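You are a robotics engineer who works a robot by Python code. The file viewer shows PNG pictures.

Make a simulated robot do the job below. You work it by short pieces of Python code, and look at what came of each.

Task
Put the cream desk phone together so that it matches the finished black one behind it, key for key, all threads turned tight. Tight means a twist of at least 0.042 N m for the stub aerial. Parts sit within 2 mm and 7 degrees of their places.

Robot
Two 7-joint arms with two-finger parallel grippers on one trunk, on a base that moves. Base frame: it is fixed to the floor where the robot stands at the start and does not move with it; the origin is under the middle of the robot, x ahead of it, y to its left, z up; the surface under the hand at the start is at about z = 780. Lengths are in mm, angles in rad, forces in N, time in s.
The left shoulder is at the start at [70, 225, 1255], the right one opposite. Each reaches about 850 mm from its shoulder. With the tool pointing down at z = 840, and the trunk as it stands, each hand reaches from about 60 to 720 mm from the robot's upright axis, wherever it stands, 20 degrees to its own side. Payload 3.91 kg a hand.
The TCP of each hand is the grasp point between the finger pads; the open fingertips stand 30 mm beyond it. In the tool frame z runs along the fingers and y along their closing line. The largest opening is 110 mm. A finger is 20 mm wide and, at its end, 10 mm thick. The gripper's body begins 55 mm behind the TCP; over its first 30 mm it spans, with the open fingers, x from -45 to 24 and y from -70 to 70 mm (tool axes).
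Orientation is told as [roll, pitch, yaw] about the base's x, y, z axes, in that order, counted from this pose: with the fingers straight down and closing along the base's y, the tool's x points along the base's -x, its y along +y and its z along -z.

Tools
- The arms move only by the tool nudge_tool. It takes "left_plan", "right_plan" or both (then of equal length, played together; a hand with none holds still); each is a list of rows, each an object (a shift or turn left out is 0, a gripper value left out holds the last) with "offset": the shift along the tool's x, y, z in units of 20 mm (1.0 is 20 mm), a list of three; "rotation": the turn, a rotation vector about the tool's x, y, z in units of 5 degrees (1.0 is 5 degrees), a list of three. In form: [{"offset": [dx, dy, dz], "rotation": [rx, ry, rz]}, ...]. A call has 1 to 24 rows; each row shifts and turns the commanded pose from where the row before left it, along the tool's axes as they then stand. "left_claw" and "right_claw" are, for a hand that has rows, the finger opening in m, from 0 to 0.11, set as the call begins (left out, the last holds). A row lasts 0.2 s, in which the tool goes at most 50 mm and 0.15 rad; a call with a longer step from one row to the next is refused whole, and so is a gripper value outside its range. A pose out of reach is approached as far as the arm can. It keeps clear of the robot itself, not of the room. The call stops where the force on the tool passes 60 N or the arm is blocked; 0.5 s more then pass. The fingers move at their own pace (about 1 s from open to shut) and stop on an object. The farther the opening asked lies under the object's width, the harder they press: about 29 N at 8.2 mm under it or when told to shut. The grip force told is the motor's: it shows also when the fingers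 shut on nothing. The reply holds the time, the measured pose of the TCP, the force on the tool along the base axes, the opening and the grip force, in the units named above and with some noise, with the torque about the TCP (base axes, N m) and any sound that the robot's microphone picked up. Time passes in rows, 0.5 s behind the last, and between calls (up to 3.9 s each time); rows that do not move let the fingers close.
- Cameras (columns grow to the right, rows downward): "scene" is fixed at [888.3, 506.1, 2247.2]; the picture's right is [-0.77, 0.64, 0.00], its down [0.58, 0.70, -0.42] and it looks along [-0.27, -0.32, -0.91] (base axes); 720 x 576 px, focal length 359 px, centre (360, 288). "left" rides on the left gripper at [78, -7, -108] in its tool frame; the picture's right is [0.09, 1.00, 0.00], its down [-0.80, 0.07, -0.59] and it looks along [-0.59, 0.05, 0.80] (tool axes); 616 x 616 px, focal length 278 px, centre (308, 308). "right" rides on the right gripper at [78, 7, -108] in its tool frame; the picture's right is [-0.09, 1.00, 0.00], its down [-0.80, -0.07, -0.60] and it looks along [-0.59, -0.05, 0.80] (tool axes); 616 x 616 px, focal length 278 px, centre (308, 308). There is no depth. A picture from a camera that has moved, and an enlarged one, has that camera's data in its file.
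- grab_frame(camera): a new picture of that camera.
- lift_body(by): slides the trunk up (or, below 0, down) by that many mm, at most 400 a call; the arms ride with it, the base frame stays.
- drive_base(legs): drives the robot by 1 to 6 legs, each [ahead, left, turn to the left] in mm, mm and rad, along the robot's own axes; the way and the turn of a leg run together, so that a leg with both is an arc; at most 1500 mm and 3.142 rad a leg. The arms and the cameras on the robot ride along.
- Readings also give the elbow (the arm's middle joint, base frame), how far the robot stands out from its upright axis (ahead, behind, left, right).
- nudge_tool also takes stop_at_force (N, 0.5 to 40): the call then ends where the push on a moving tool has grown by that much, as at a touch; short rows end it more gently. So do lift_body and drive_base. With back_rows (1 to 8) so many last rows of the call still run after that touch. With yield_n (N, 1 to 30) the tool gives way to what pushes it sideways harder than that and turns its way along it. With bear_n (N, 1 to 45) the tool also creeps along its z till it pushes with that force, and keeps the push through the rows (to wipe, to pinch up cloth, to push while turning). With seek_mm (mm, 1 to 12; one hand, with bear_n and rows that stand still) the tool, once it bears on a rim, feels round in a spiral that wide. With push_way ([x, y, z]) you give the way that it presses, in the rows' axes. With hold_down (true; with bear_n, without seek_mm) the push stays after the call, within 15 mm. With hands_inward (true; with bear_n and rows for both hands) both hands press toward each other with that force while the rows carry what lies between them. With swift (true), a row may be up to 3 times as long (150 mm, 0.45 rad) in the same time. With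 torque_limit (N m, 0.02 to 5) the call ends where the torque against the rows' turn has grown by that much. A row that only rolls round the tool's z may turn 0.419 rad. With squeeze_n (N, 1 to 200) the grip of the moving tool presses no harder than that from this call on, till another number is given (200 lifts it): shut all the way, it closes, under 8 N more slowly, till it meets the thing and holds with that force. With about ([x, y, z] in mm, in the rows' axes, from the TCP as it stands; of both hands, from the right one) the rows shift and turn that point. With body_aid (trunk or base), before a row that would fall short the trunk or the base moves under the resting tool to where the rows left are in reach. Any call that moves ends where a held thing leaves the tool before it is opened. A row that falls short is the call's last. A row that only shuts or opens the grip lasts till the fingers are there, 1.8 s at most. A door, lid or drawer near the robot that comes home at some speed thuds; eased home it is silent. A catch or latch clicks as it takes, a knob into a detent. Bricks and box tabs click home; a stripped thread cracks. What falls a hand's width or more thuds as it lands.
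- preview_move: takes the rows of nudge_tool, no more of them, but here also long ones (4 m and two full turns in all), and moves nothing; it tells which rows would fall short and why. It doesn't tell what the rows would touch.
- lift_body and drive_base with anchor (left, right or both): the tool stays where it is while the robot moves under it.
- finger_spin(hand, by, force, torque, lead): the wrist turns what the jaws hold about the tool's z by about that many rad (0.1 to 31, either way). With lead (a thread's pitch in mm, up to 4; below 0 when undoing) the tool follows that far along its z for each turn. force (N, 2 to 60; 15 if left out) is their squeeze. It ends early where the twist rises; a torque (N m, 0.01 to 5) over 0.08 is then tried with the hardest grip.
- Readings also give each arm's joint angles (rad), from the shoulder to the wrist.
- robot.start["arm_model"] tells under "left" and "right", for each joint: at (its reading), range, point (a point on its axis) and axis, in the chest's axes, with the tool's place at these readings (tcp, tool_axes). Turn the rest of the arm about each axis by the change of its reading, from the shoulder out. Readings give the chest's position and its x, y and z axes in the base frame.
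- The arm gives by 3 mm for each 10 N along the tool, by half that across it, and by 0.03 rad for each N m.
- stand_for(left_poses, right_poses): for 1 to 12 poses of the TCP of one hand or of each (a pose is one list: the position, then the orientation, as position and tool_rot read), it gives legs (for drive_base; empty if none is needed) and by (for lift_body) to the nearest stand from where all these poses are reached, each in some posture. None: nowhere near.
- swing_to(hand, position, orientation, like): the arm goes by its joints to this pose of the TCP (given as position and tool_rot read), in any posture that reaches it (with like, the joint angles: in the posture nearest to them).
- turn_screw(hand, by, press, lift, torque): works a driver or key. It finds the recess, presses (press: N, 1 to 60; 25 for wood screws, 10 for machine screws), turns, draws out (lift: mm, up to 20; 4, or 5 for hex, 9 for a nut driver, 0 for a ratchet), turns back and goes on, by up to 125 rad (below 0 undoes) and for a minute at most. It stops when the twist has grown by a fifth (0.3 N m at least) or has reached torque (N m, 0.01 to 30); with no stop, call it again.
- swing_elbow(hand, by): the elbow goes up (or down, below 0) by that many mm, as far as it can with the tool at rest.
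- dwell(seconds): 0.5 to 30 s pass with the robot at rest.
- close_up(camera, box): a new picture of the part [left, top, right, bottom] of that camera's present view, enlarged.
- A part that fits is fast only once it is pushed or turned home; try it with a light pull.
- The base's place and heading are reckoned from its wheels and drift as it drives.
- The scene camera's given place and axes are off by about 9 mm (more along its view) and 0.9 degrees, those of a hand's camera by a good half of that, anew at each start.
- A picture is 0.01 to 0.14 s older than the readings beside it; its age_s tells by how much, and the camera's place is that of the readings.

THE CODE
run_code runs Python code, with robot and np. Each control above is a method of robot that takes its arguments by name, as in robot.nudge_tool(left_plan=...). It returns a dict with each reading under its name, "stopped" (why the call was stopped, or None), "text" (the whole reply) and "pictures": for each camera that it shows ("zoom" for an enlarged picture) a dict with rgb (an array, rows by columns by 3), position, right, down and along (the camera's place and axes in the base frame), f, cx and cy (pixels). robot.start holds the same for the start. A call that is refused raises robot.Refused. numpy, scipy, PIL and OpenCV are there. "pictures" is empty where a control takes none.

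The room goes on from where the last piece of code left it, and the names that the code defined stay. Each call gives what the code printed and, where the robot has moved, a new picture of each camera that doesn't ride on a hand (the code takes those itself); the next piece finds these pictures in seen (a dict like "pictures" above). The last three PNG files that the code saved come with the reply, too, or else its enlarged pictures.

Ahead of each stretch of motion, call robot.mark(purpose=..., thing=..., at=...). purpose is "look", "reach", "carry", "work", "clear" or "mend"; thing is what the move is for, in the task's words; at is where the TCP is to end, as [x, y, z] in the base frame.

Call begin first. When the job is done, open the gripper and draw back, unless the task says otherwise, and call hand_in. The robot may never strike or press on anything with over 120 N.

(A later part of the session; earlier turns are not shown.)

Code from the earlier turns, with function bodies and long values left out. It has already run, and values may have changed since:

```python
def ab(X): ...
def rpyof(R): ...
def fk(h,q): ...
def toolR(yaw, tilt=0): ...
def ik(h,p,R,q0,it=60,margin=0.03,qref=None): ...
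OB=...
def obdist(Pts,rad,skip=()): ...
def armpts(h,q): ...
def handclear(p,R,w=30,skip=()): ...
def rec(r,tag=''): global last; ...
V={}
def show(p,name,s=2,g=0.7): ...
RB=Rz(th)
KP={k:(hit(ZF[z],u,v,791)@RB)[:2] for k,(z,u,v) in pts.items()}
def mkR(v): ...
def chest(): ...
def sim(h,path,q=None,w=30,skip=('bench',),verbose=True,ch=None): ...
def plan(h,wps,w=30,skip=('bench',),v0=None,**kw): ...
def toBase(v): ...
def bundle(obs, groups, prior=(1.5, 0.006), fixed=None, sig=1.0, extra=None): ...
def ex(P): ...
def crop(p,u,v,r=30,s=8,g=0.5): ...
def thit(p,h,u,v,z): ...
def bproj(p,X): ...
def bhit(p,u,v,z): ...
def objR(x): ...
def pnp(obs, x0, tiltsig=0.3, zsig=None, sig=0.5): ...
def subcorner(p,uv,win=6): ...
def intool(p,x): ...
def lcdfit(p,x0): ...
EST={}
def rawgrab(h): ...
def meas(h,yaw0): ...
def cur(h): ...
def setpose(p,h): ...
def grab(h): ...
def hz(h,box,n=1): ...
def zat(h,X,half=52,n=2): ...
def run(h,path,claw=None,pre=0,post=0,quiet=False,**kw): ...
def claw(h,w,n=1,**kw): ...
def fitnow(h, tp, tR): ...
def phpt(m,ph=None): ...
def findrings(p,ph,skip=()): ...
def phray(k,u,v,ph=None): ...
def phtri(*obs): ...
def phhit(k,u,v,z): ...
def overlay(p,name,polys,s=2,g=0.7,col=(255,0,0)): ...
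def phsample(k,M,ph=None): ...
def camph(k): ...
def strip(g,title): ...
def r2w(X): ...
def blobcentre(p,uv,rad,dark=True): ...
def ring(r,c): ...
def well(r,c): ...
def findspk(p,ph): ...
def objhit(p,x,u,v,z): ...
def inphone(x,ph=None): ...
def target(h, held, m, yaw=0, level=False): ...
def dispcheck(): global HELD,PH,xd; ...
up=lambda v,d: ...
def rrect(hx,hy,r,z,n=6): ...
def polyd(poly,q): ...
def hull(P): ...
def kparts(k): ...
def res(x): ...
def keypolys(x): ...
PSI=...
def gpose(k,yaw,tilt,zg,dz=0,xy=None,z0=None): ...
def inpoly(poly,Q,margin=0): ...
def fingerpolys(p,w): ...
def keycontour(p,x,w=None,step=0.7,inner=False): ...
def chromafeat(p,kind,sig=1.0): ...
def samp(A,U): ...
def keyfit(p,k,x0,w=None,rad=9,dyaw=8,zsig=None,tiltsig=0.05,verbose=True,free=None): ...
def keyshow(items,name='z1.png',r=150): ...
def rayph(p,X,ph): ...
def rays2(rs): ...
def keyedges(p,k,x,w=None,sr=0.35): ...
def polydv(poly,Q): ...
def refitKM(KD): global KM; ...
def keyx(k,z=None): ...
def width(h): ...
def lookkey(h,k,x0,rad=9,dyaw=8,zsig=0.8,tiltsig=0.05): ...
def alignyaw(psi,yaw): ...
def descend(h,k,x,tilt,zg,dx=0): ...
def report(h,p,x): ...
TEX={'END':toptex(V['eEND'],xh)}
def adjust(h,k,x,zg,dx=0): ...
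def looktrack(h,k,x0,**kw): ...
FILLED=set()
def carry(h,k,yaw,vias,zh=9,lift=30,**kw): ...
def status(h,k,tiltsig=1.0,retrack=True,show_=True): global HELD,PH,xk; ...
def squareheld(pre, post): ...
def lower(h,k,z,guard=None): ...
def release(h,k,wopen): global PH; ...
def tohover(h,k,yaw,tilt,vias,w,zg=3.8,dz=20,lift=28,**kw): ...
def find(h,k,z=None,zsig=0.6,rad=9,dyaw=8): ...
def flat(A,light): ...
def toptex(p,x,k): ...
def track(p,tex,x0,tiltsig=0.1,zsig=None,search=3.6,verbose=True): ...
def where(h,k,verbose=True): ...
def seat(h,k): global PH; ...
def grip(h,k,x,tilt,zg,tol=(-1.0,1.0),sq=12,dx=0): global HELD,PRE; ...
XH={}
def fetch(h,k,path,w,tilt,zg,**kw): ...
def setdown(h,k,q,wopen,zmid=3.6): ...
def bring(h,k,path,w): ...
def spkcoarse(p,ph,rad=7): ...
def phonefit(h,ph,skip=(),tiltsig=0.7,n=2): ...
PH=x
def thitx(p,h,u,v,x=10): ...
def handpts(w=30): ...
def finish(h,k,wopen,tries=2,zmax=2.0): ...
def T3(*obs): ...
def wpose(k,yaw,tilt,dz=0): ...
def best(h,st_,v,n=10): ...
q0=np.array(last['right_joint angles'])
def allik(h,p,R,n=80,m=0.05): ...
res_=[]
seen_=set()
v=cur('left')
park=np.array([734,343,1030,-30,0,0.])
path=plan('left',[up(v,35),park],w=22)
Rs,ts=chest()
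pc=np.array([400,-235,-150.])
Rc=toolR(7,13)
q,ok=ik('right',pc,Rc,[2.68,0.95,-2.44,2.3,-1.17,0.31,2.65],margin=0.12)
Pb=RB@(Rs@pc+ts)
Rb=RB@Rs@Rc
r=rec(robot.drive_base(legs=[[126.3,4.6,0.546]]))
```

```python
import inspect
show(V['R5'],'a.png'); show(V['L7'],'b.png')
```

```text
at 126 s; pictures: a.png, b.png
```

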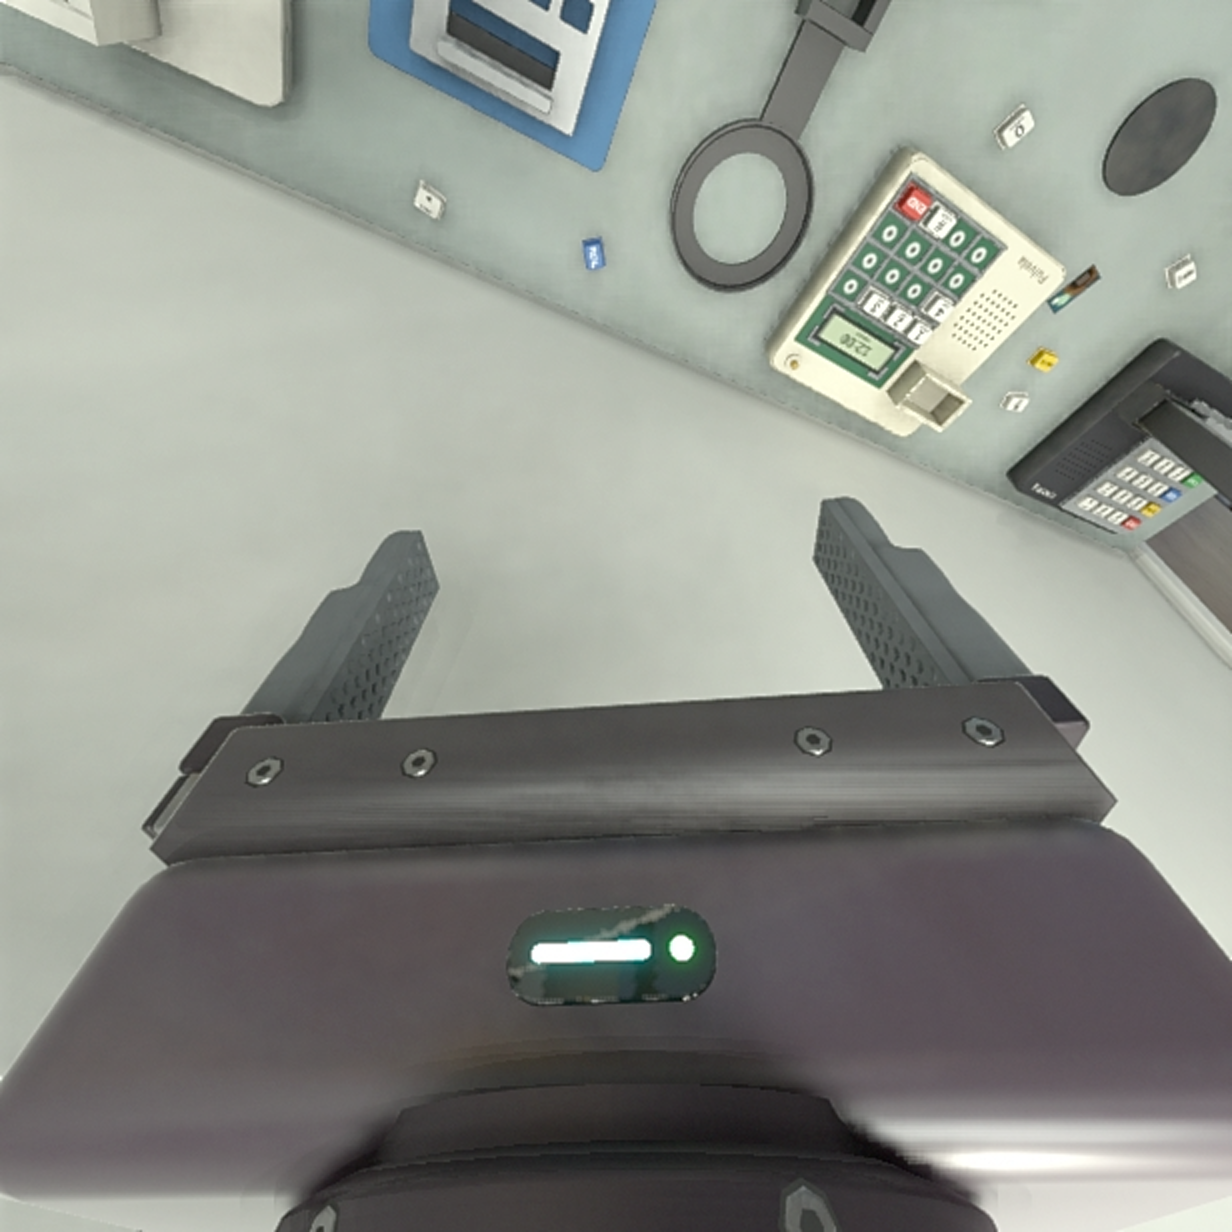

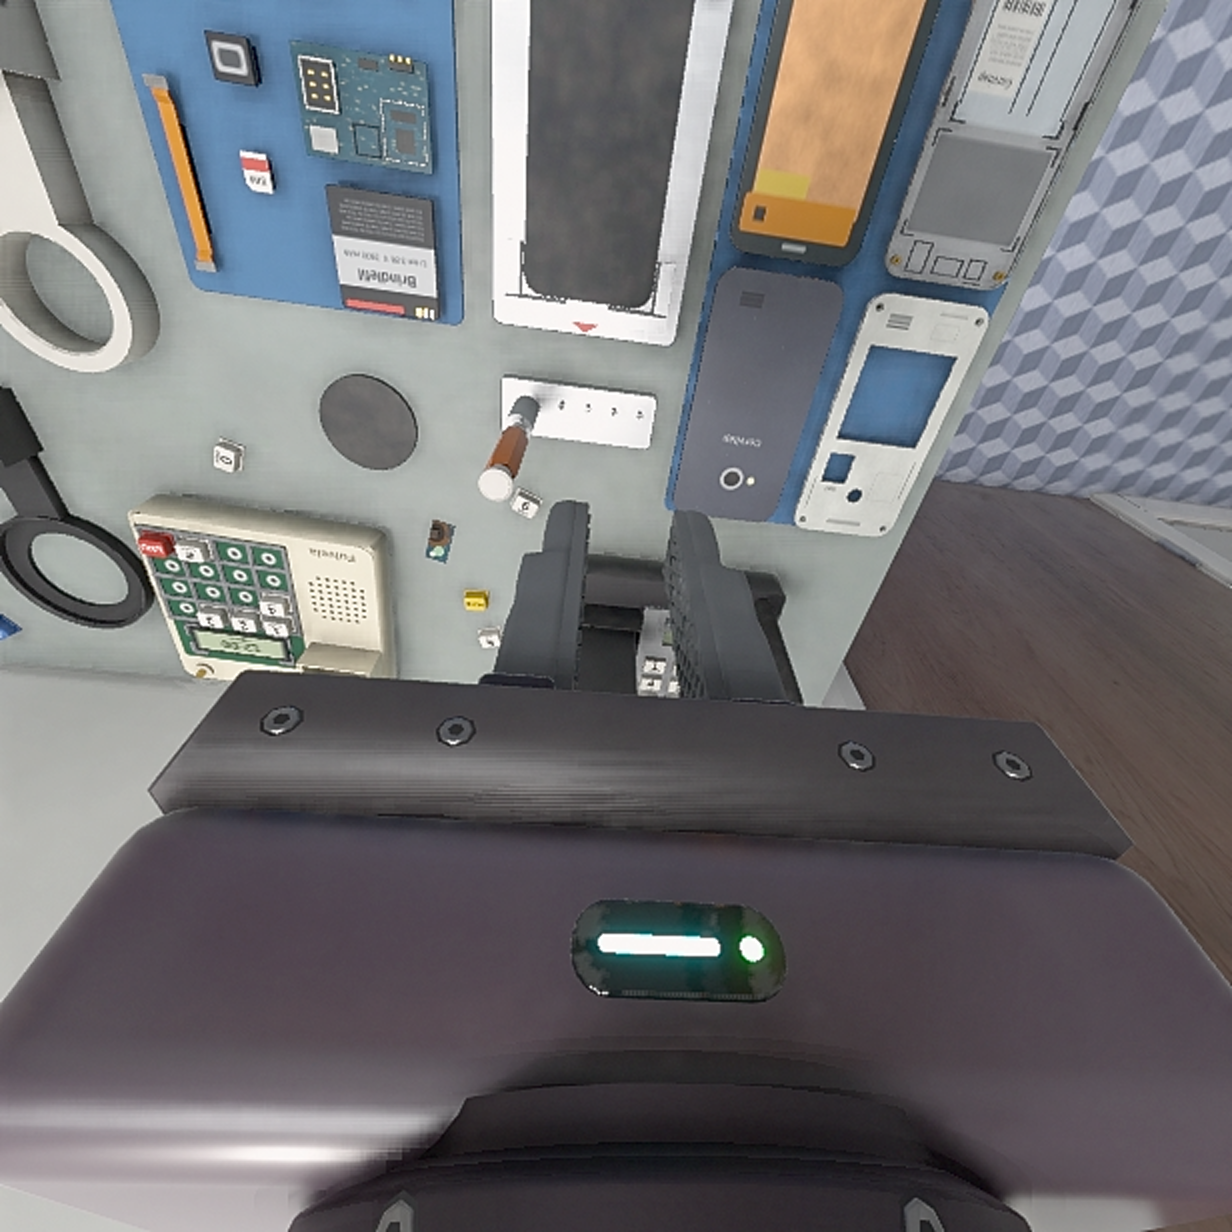

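```python
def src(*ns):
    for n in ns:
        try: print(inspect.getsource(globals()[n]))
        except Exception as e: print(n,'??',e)
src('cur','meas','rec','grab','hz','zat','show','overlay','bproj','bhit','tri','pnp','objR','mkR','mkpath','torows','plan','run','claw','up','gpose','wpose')
```

```text
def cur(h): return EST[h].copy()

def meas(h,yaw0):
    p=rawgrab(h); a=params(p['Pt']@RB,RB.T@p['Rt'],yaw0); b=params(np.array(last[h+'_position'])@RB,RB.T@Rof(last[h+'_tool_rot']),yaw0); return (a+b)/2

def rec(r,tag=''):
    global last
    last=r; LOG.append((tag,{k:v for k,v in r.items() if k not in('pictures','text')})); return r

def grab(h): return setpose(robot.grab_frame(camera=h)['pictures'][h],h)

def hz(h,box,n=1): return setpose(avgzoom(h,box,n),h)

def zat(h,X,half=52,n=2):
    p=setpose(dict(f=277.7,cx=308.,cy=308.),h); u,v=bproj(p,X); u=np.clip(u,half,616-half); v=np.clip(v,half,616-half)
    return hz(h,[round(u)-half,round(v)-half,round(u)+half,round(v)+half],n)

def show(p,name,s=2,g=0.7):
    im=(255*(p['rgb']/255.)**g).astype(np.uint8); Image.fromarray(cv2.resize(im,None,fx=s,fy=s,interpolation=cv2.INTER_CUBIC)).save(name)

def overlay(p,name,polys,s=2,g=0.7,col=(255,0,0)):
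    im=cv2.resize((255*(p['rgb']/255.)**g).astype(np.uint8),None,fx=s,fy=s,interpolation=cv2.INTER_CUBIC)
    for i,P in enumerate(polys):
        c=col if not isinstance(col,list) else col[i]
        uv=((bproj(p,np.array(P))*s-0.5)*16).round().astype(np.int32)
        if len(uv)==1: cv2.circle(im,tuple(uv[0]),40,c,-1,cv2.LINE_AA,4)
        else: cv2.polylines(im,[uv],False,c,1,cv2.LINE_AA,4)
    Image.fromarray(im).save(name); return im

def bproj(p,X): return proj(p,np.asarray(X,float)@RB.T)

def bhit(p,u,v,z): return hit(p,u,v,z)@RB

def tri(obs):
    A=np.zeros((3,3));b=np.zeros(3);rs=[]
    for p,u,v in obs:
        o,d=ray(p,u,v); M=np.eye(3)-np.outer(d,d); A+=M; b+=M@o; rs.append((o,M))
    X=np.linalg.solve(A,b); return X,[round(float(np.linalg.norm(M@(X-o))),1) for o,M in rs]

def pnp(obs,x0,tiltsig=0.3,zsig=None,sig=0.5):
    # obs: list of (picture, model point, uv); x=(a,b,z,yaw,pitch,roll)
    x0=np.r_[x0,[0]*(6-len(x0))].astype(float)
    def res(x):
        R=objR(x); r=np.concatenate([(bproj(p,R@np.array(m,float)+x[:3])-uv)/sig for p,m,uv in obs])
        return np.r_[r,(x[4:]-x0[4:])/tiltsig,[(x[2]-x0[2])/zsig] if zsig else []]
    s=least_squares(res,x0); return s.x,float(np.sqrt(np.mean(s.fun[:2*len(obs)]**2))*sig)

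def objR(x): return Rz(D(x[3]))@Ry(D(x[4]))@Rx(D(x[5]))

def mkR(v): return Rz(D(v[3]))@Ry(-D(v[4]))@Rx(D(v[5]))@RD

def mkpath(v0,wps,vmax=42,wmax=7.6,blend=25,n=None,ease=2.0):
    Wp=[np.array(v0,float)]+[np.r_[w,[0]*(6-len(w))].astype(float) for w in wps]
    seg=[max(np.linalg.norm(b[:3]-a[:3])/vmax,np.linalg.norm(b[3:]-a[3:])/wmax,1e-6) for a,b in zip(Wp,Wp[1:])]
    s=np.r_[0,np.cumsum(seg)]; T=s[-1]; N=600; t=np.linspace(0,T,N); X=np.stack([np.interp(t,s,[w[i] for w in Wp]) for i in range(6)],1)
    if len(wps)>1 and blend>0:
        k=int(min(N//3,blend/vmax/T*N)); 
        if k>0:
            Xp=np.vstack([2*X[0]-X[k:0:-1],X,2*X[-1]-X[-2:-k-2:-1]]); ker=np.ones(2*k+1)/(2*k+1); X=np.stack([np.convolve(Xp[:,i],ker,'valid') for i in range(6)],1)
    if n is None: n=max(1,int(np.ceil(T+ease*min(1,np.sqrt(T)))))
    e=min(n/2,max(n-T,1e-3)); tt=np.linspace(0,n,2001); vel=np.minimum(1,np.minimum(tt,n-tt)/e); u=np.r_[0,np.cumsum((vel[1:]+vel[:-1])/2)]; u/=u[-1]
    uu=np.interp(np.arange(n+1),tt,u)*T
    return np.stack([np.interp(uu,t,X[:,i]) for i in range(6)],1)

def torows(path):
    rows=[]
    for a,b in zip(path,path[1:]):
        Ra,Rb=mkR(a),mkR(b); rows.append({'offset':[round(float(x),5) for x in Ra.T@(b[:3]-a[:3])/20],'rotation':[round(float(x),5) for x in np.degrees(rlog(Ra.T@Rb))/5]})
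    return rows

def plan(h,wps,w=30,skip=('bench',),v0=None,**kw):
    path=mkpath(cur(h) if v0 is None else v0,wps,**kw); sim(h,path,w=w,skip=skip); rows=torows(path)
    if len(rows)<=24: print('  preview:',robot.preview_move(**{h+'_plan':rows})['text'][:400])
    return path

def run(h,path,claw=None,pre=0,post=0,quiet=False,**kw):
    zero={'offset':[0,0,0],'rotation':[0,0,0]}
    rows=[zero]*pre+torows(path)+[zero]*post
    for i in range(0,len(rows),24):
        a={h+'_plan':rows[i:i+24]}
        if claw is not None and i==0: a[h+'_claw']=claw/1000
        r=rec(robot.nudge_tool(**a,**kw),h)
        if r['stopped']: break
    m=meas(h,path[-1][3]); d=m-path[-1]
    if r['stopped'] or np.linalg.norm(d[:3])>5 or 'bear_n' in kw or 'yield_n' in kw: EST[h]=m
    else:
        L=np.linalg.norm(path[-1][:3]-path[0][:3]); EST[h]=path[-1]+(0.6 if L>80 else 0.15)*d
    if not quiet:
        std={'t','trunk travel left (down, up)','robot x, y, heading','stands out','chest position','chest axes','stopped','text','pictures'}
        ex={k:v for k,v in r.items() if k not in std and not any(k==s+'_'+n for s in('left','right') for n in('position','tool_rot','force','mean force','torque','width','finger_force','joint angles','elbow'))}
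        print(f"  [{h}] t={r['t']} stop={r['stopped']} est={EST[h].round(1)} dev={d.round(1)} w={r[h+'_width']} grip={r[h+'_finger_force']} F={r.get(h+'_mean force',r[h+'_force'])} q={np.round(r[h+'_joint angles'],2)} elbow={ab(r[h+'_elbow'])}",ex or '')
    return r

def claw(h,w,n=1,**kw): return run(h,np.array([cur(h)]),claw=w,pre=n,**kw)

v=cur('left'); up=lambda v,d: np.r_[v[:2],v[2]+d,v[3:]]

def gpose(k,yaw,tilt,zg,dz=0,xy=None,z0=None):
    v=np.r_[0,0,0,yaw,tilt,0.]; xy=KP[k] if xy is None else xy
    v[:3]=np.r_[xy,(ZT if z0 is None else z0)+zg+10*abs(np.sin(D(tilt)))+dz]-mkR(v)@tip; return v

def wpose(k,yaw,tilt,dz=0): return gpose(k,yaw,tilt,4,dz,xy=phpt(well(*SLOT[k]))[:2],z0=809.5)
at 126 s; pictures: none, as the robot has not moved
```

```python
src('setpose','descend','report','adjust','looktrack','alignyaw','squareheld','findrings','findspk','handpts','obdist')
PHA=PH.copy()
p=V['R5']; ob={(3,1):(957,238),(3,0):(978,254),(2,3):(889,233),(2,2):(912,249),(2,1):(934,265),(2,0):(956,281),(1,3):(869,260),(1,2):(892,276),(1,1):(914,291),(0,3):(850,286)}
x,e=pnp([(p,ring(*k),np.array(v)/2) for k,v in ob.items()],np.r_[859.3,279.5,809.5,-3.25],zsig=0.5); print(x.round(2),e)
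xr,e,n,ps=phonefit('right',x,skip=FILLED); print('right',xr.round(2),e,n)
p=V['L7']; ob={(3,1):(234,553),(3,0):(267,557),(2,3):(172,567),(2,2):(206,571),(2,1):(239,576),(2,0):(272,581),(1,3):(179,587),(1,2):(212,592),(1,1):(244,596),(0,3):(186,608)}
x,e=pnp([(p,ring(*k),np.array(v)/2) for k,v in ob.items()],np.r_[859.3,279.5,809.5,-3.25],zsig=0.5); print(x.round(2),e)
xl,e,n,ps=phonefit('left',x,skip=FILLED); print('left',xl.round(2),e,n)
p=V['R5']
for nm,(u,v),z in [('RDL',(594,254),786),('*',(430,200),786),('0',(1015,129),786),('MUTE',(1043,360),786),('5',(1015,402),786),('6',(1181,273),786),('edge',(50,85),779.8),('edge',(400,232),779.8),('edge',(700,360),779.8),('edge',(1000,488),779.8)]:
    print(nm,bhit(p,u/2,v/2,z).round(1))
```

```text
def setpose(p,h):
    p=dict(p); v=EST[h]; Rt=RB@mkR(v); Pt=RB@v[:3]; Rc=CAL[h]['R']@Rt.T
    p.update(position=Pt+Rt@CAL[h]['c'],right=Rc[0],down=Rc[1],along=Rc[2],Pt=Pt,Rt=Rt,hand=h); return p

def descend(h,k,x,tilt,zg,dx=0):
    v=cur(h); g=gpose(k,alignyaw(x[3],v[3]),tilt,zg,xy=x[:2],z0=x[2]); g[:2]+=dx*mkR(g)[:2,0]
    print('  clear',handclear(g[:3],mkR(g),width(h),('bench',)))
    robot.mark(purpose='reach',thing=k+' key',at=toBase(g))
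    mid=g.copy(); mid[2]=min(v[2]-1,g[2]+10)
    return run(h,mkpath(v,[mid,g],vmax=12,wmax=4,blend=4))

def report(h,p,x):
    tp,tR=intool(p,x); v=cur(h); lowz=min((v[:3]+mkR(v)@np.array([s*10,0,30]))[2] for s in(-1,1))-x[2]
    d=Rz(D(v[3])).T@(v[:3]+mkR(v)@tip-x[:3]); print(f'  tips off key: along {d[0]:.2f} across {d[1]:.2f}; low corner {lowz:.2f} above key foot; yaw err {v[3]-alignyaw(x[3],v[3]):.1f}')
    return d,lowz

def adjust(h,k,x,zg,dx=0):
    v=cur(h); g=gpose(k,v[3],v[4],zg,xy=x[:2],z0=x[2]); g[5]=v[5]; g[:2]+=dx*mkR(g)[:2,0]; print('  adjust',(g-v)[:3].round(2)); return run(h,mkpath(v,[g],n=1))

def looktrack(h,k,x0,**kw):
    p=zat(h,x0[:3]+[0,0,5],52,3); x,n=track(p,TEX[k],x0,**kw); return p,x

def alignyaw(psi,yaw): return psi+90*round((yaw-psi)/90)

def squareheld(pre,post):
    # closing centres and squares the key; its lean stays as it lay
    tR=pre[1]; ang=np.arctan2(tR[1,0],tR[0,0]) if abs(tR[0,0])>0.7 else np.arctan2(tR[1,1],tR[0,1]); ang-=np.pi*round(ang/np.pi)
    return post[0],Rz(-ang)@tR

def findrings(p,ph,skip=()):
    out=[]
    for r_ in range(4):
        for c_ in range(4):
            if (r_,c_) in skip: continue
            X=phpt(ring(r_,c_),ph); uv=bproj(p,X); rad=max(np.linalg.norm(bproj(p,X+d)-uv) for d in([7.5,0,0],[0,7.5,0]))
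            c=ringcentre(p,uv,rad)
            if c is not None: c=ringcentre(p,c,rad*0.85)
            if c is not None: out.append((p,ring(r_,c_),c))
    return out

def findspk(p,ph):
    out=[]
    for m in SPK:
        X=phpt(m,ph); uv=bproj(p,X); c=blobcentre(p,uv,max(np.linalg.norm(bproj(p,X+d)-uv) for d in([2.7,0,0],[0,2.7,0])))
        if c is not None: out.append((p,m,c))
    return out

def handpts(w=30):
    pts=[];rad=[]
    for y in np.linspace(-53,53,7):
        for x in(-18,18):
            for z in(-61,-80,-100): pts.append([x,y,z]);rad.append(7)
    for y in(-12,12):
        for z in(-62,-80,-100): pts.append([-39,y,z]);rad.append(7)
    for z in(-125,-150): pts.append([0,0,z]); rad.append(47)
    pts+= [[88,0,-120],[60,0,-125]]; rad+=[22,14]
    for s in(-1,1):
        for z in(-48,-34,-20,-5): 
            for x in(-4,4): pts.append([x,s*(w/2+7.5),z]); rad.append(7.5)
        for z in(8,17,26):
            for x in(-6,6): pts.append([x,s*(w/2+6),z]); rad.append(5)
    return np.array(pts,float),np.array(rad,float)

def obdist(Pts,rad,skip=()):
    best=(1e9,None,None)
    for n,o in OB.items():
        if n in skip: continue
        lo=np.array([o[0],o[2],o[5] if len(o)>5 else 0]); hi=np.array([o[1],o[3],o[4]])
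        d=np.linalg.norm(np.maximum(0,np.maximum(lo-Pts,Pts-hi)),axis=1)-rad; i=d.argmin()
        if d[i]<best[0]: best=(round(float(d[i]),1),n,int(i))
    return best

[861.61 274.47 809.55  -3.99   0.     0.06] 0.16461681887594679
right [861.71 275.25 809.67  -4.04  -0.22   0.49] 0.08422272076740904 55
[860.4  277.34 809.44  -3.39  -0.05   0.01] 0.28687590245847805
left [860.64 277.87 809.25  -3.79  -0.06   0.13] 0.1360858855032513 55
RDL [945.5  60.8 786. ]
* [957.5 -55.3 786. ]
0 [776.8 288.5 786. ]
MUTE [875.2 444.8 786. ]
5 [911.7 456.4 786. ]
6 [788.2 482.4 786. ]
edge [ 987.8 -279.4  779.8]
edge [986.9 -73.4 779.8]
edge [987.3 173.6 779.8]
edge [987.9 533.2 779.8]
at 126 s; pictures: 695_zoom.png, 696_zoom.png, 697_zoom.png
```

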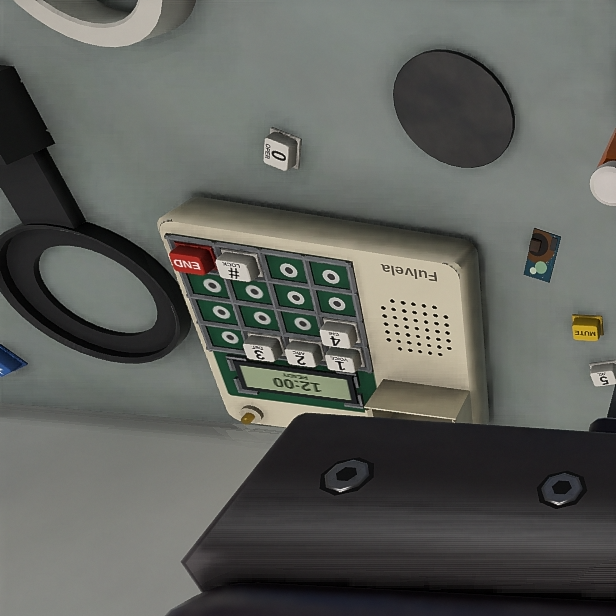

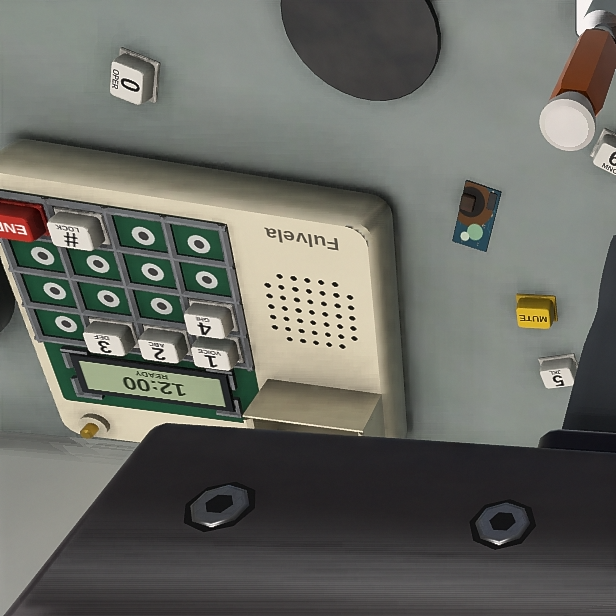

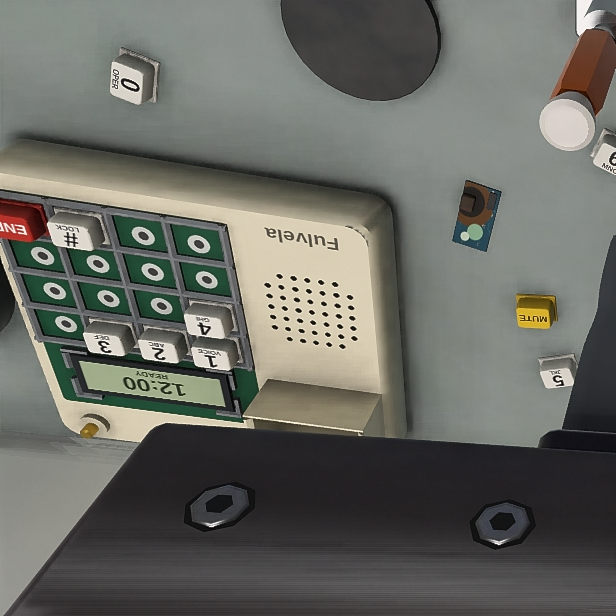

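```python
PH=np.r_[861.5,275.5,809.5,-3.9,0,0]; PHL=xl.copy()
OB['wall']=(987.5,1300,-2000,2000,2000)
KP['RDL']=np.array([945.5,60.8]); KP['*']=np.array([957.5,-55.3])
for n in ('ringB','blockB','cream','cradle'):
    o=list(OB[n]); o[0]+=2;o[1]+=2;o[2]-=4;o[3]-=4; OB[n]=tuple(o)
h='right'
pa=zat(h,np.r_[KP['RDL'],785],20,3); pb=zat(h,np.r_[KP['*'],785],20,3)
xa=keyfit(pa,'RDL',keyx('RDL'),rad=5,dyaw=10,zsig=0.3); xb=keyfit(pb,'*',keyx('*'),rad=5,dyaw=10,zsig=0.3)
keyshow([(pa,xa),(pb,xb)],r=200)
v=cur(h); hv=gpose('RDL',27,13,3.8,22)
path=plan(h,[up(hv,30),hv],w=22)
print(handclear(gpose('RDL',27,13,3.8)[:3],mkR(hv),22,('bench',)))
```

```text
key RDL: [947.73  61.66 775.76 121.28  -0.     0.07] n=136/138 med=0.041mm
  key *: [958.87 -55.77 780.55 167.58   0.02   0.02] n=136/136 med=0.041mm
right: rows 10, ikfail [], arm (16.6, 'wall', 16)@10, hand (13.6, 'wall', 0)@9, self 144, end q [ 1.67  0.72 -2.56  1.82 -0.5  -0.29  2.42] elbow [ 875. -145. 1323.]
  preview: every row is in reach
(13.6, 'wall', 0)
at 126 s; pictures: scene, z1.png
```

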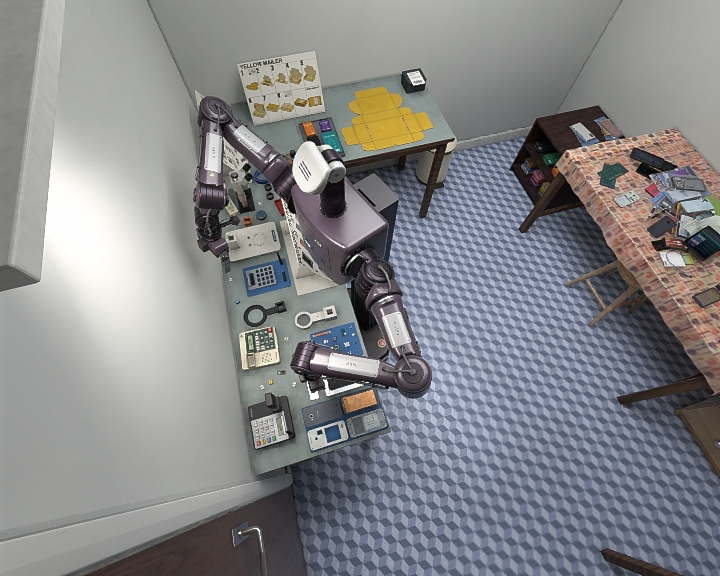

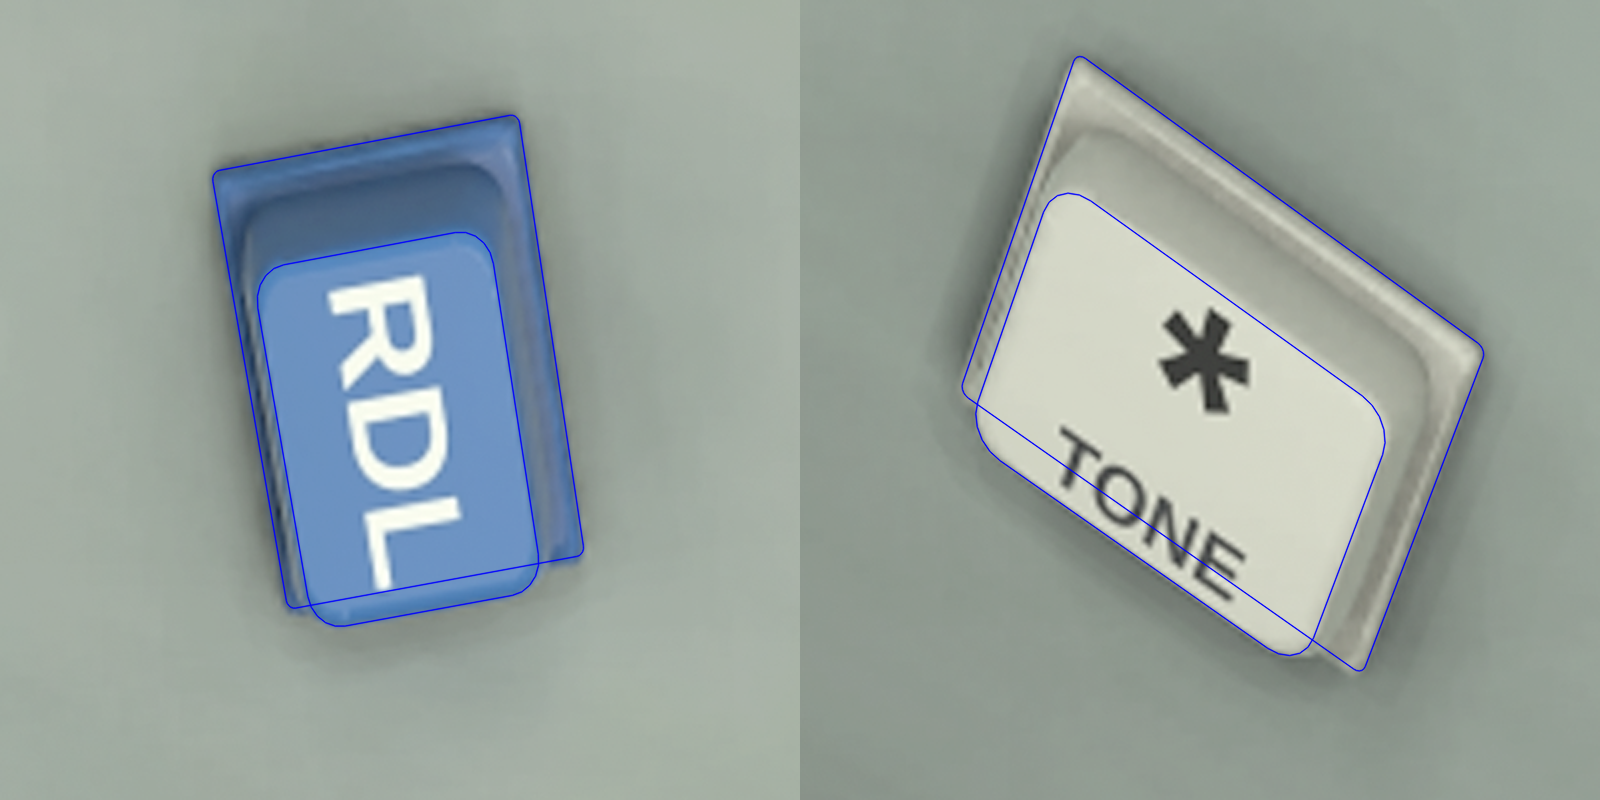

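```python
k='RDL'; KP[k]=np.array([946.2,61.3]); PSI[k]=121.2; KP['*']=xb[:2].copy(); PSI['*']=xb[3]
hv=gpose(k,31,13,3.8,22); path=plan(h,[up(hv,30),hv],w=22)
robot.mark(purpose='reach',thing='RDL key',at=toBase(gpose(k,31,13,3.8)))
r=run(h,path,claw=22)
p,x=find(h,k); keyshow([(p,x)],r=250); show(grab(h),'a.png')
```

```text
right: rows 10, ikfail [], arm (14.9, 'wall', 16)@10, hand (9.5, 'wall', 0)@9, self 144, end q [ 1.68  0.73 -2.56  1.81 -0.49 -0.27  2.33] elbow [ 874. -148. 1323.]
  preview: every row is in reach
  [right] t=128.7 stop=None est=[941.7  58.1 836.5  31.   13.1  -0.1] dev=[ 2.1  0.5 -1.   0.1  0.1 -0.1] w=22.0 grip=0.1 F=[1.4, 0.0, -0.2] q=[ 1.37  0.92 -2.14  1.78 -0.67 -0.39  2.12] elbow=[ 849. -194. 1279.] {"right joints allow a turn about the tool's z of": [1.047, -5.236]}
  key RDL: [947.92  61.75 777.99 121.4   -0.03  -0.02] n=143/150 med=0.063mm
  free-depth [947.94  61.76 777.96 121.42]
at 129 s; pictures: scene, z1.png, a.png
```

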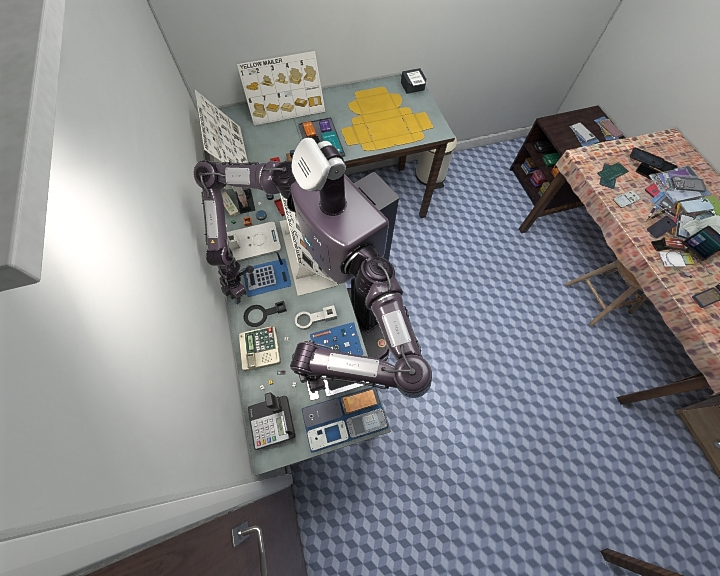

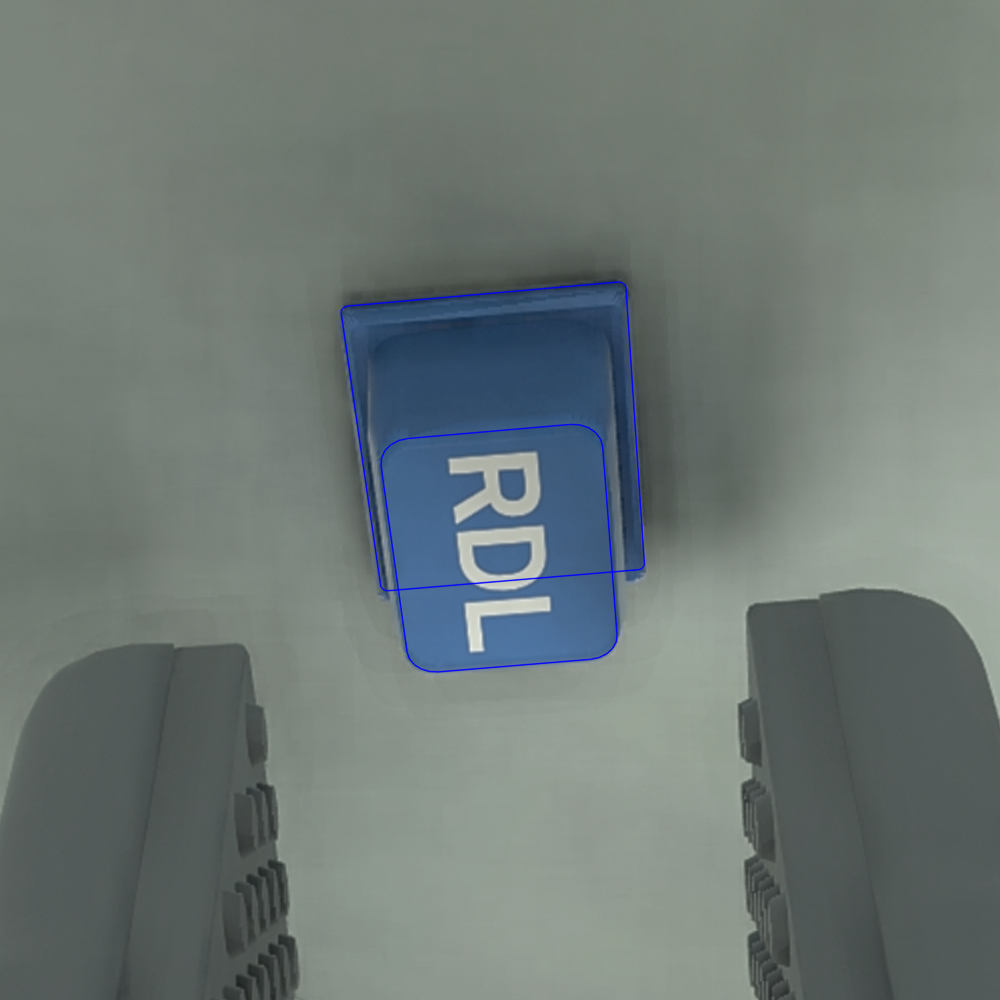

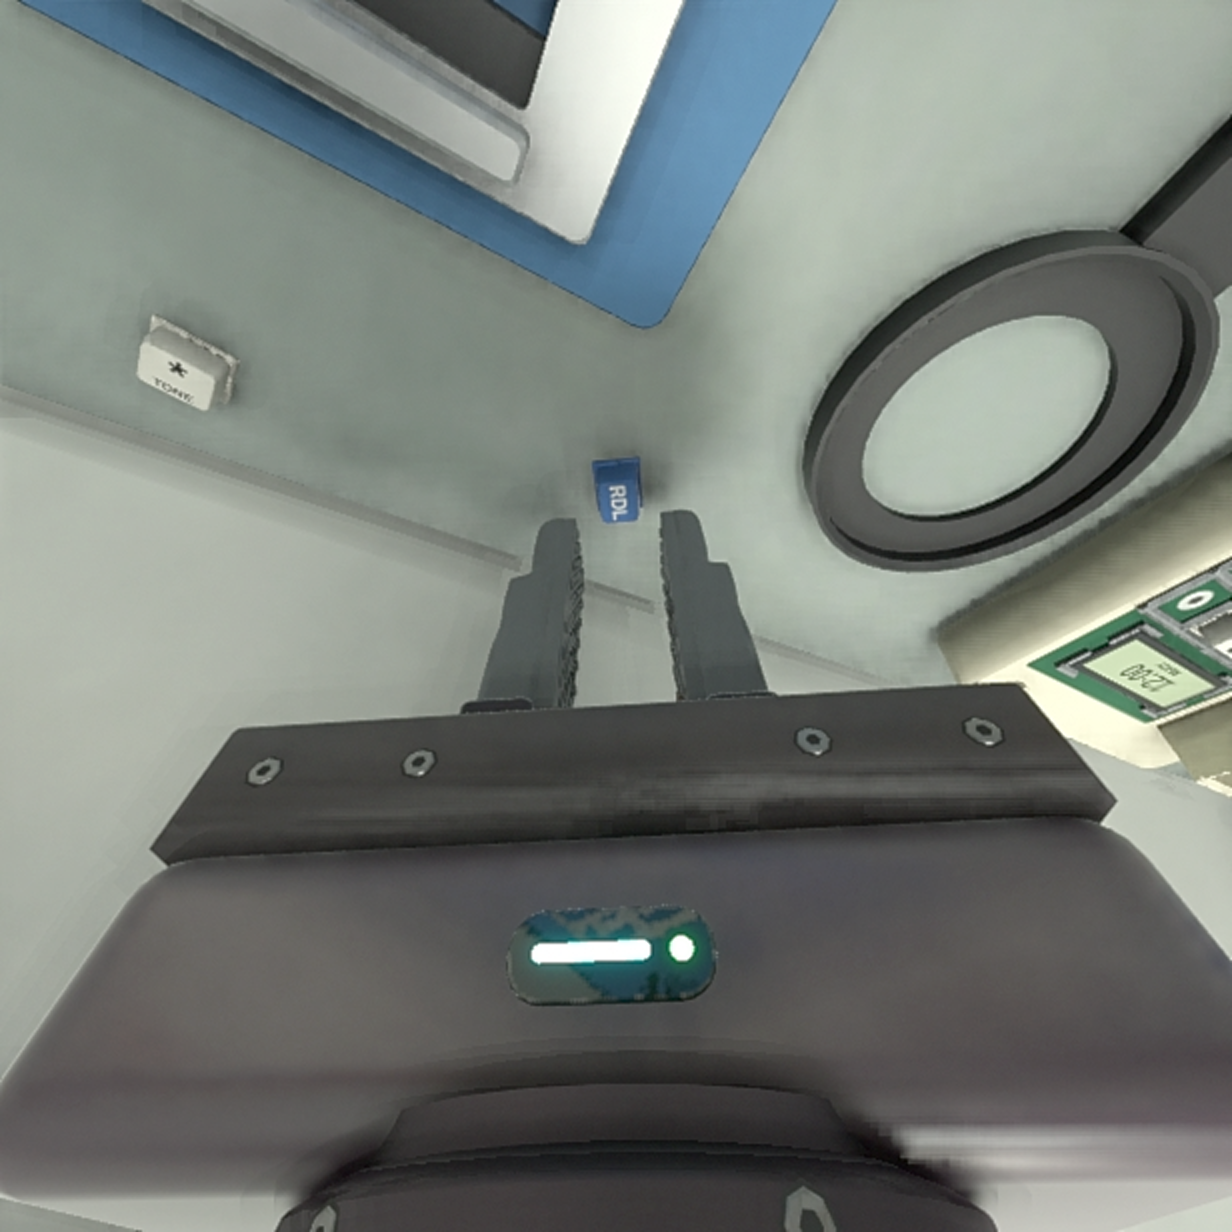

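```python
ps=zat(h,np.r_[KP['*'],785],52,3); xs=keyfit(ps,'*',keyx('*'),rad=5,dyaw=4,zsig=None)
x=keyfit(p,k,np.r_[x[:2],779.6,x[3:]],w=22,rad=3,dyaw=2,zsig=0.01); V['hRDL']=p
if abs(xs[2]-779.8)<2:
    TEX[k]=toptex(p,x,k); XH[k]=x
    print(grip(h,k,x,13,3.6))
```

```text
key *: [959.02 -56.   780.18 167.78  -0.02   0.01] n=147/150 med=0.035mm
  key RDL: [946.87  61.18 779.59 121.05  -0.04   0.07] n=139/150 med=0.097mm
  clear (8.8, 'wall', 0)
  [right] t=129.7 stop=None est=[941.1  57.6 814.9  31.1  13.   -0. ] dev=[-0.  -0.3  1.4 -0.   0.2 -0.1] w=22.0 grip=0.1 F=[-0.8, 0.4, 0.5] q=[ 1.32  0.89 -2.15  1.73 -0.61 -0.39  2.1 ] elbow=[ 847. -188. 1264.] {"right joints allow a turn about the tool's z of": [1.047, -5.236]}
  track: [947.    61.45 778.34 121.07  -0.04   0.03] ncc=0.997
  tips off key: along -0.27 across -0.22; low corner 5.05 above key foot; yaw err -0.0
  adjust [ 0.13  0.32 -1.45]
  [right] t=130.2 stop=None est=[941.2  57.9 813.7  31.1  13.   -0. ] dev=[-0.3 -0.1  1.7  0.   0.1 -0.1] w=22.0 grip=0.0 F=[0.5, -0.1, -0.4] q=[ 1.32  0.89 -2.15  1.72 -0.61 -0.39  2.1 ] elbow=[ 847. -188. 1264.] {"right joints allow a turn about the tool's z of": [1.047, -5.236]}
  track: [947.41  62.27 778.01 121.07  -0.04   0.  ] ncc=0.997
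  tips off key: along -0.81 across -0.50; low corner 4.19 above key foot; yaw err -0.0
  [right] t=131.4 stop=None est=[941.2  58.  813.8  31.   13.   -0. ] dev=[ 0.2  0.4  0.9 -0.  -0.  -0.1] w=12.0 grip=10.4 F=[-0.04, -0.13, 0.11] q=[ 1.32  0.88 -2.15  1.72 -0.62 -0.39  2.1 ] elbow=[ 852. -187. 1265.] {"right joints allow a turn about the tool's z of": [1.047, -5.236]}
  track: [948.41  62.27 778.44 120.41  -0.02  -0.12] ncc=0.988
  pre [ 0.67  0.5  36.46] held [-0.19 -0.03 36.36]
True
at 131 s; pictures: scene, z1.png
```

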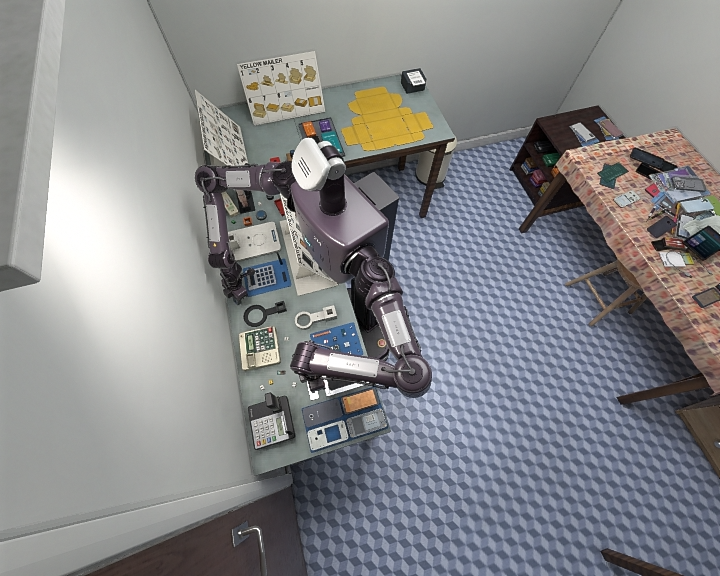

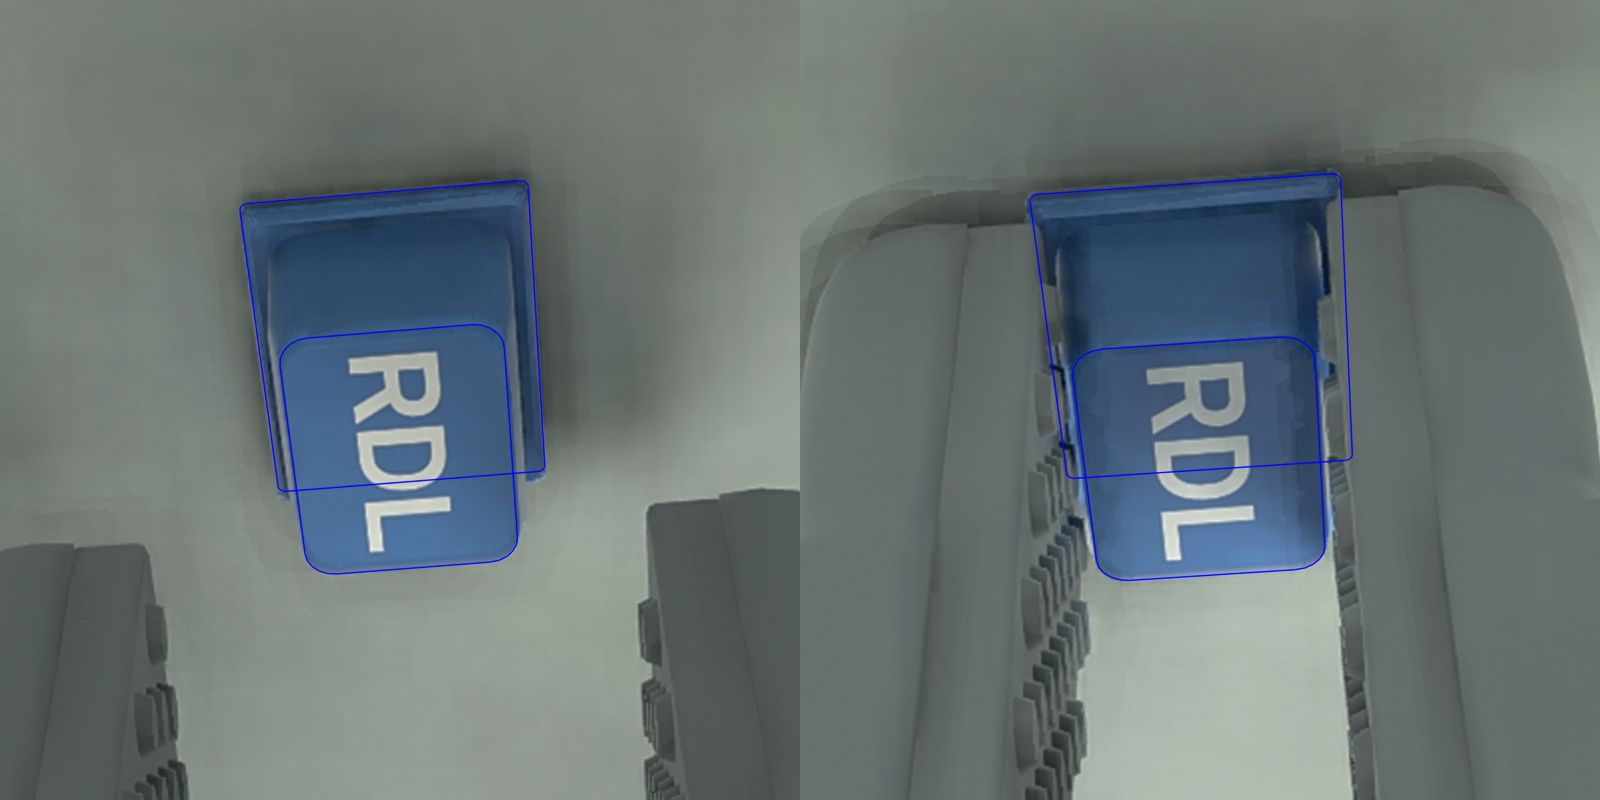

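```python
path,w=carry(h,k,266,[[865,120,890,95,13],[812,185,895,160,13],[815,225,892,205,13]],zh=15,lift=45,wmax=8.2); print(w.round(1),len(path))
o=sim(h,path,w=17,verbose=False)
for v,oo in list(zip(path,o))[::3]: print(v.round(0),oo[1],oo[2],round(oo[3]),oo[4].round(2),oo[5].round(0))
```

```text
right: rows 33, ikfail [], arm (10.2, 'wall', 16)@2, hand (8.8, 'wall', 0)@0, self 124, end q [ 1.68 -0.21 -2.56  1.37 -0.79  0.37 -1.13] elbow [ 840.  121. 1340.]
[869.1 249.  859.9 266.7  13.    0. ] 34
[941.  58. 814.  31.  13.  -0.] (10.7, 'wall', 16) (8.8, 'wall', 0) 213 [ 1.31  0.87 -2.15  1.7  -0.61 -0.37  2.09] [ 851. -186. 1264.]
[936.  63. 861.  36.  13.  -0.] (13.2, 'wall', 16) (10.9, 'wall', 0) 215 [ 1.42  0.95 -2.13  1.84 -0.72 -0.36  2.07] [ 846. -203. 1288.]
[906.  86. 873.  60.  13.  -0.] (27.1, 'wall', 16) (26.3, 'wall', 0) 199 [ 1.48  0.93 -2.18  1.91 -0.7  -0.3   1.71] [ 850. -198. 1298.]
[877. 110. 885.  85.  13.  -0.] (37.1, 'wall', 16) (50.4, 'wall', 0) 190 [ 1.54  0.87 -2.22  1.95 -0.71 -0.22  1.39] [ 860. -183. 1309.]
[853. 135. 891. 110.  13.   0.] (42.4, 'wall', 16) (64.0, 'wall', 5) 189 [ 1.58  0.76 -2.25  1.95 -0.73 -0.12  1.08] [ 873. -153. 1317.]
[833. 159. 893. 134.  13.   0.] (39.7, 'wall', 5) (53.9, 'wall', 50) 192 [ 1.62  0.61 -2.27  1.91 -0.76 -0.01  0.79] [ 886. -110. 1325.]
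[814. 184. 895. 159.  13.   0.] (33.5, 'wall', 5) (46.8, 'wall', 50) 178 [ 1.65  0.44 -2.29  1.86 -0.78  0.09  0.5 ] [ 892.  -59. 1334.]
[814. 206. 893. 183.  13.   0.] (36.7, 'wall', 5) (39.4, 'wall', 50) 161 [ 1.68  0.26 -2.32  1.75 -0.8   0.21  0.17] [ 889.   -5. 1344.]
[818. 226. 891. 208.  13.   0.] (49.9, 'wall', 5) (48.2, 'wall', 50) 145 [ 1.71  0.08 -2.38  1.64 -0.8   0.31 -0.17] [ 876.   47. 1354.]
[839. 236. 887. 233.  13.   0.] (65.8, 'wall', 13) (45.9, 'cream', 65) 132 [ 1.75 -0.08 -2.48  1.54 -0.77  0.4  -0.54] [ 858.   88. 1363.]
[861. 245. 882. 257.  13.   0.] (60.2, 'wall', 13) (41.1, 'cream', 65) 124 [ 1.76 -0.19 -2.56  1.46 -0.75  0.42 -0.92] [ 841.  116. 1365.]
[869. 249. 860. 267.  13.   0.] (59.4, 'wall', 13) (19.2, 'cream', 65) 125 [ 1.68 -0.21 -2.56  1.37 -0.79  0.37 -1.13] [ 840.  121. 1340.]
at 131 s; pictures: none, as the robot has not moved
```

```python
q=bring(h,k,path,w); show(grab(h),'a.png')
```

```text
[right] t=139.5 stop=None est=[869.1 249.2 860.2 266.6  13.    0. ] dev=[-0.   0.4  0.6 -0.3 -0.1  0. ] w=12.0 grip=10.7 F=[0.0, 0.4, 0.0] q=[ 1.54 -0.04 -2.28  1.34 -1.09  0.18 -1.32] elbow=[ 865.   82. 1300.] {"right joints allow a turn about the tool's z of": [4.538, -1.745]}
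  phone [861.7 276.1 809.6  -3.9   0.1  -0.5] e=0.35 n=20 | key-well [-0.23  0.49 15.99  0.08 -0.11  0.39] ncc=0.98 held [ 0.6   0.01 35.18] low tip 19.01
at 140 s; pictures: scene, z1.png, a.png
```

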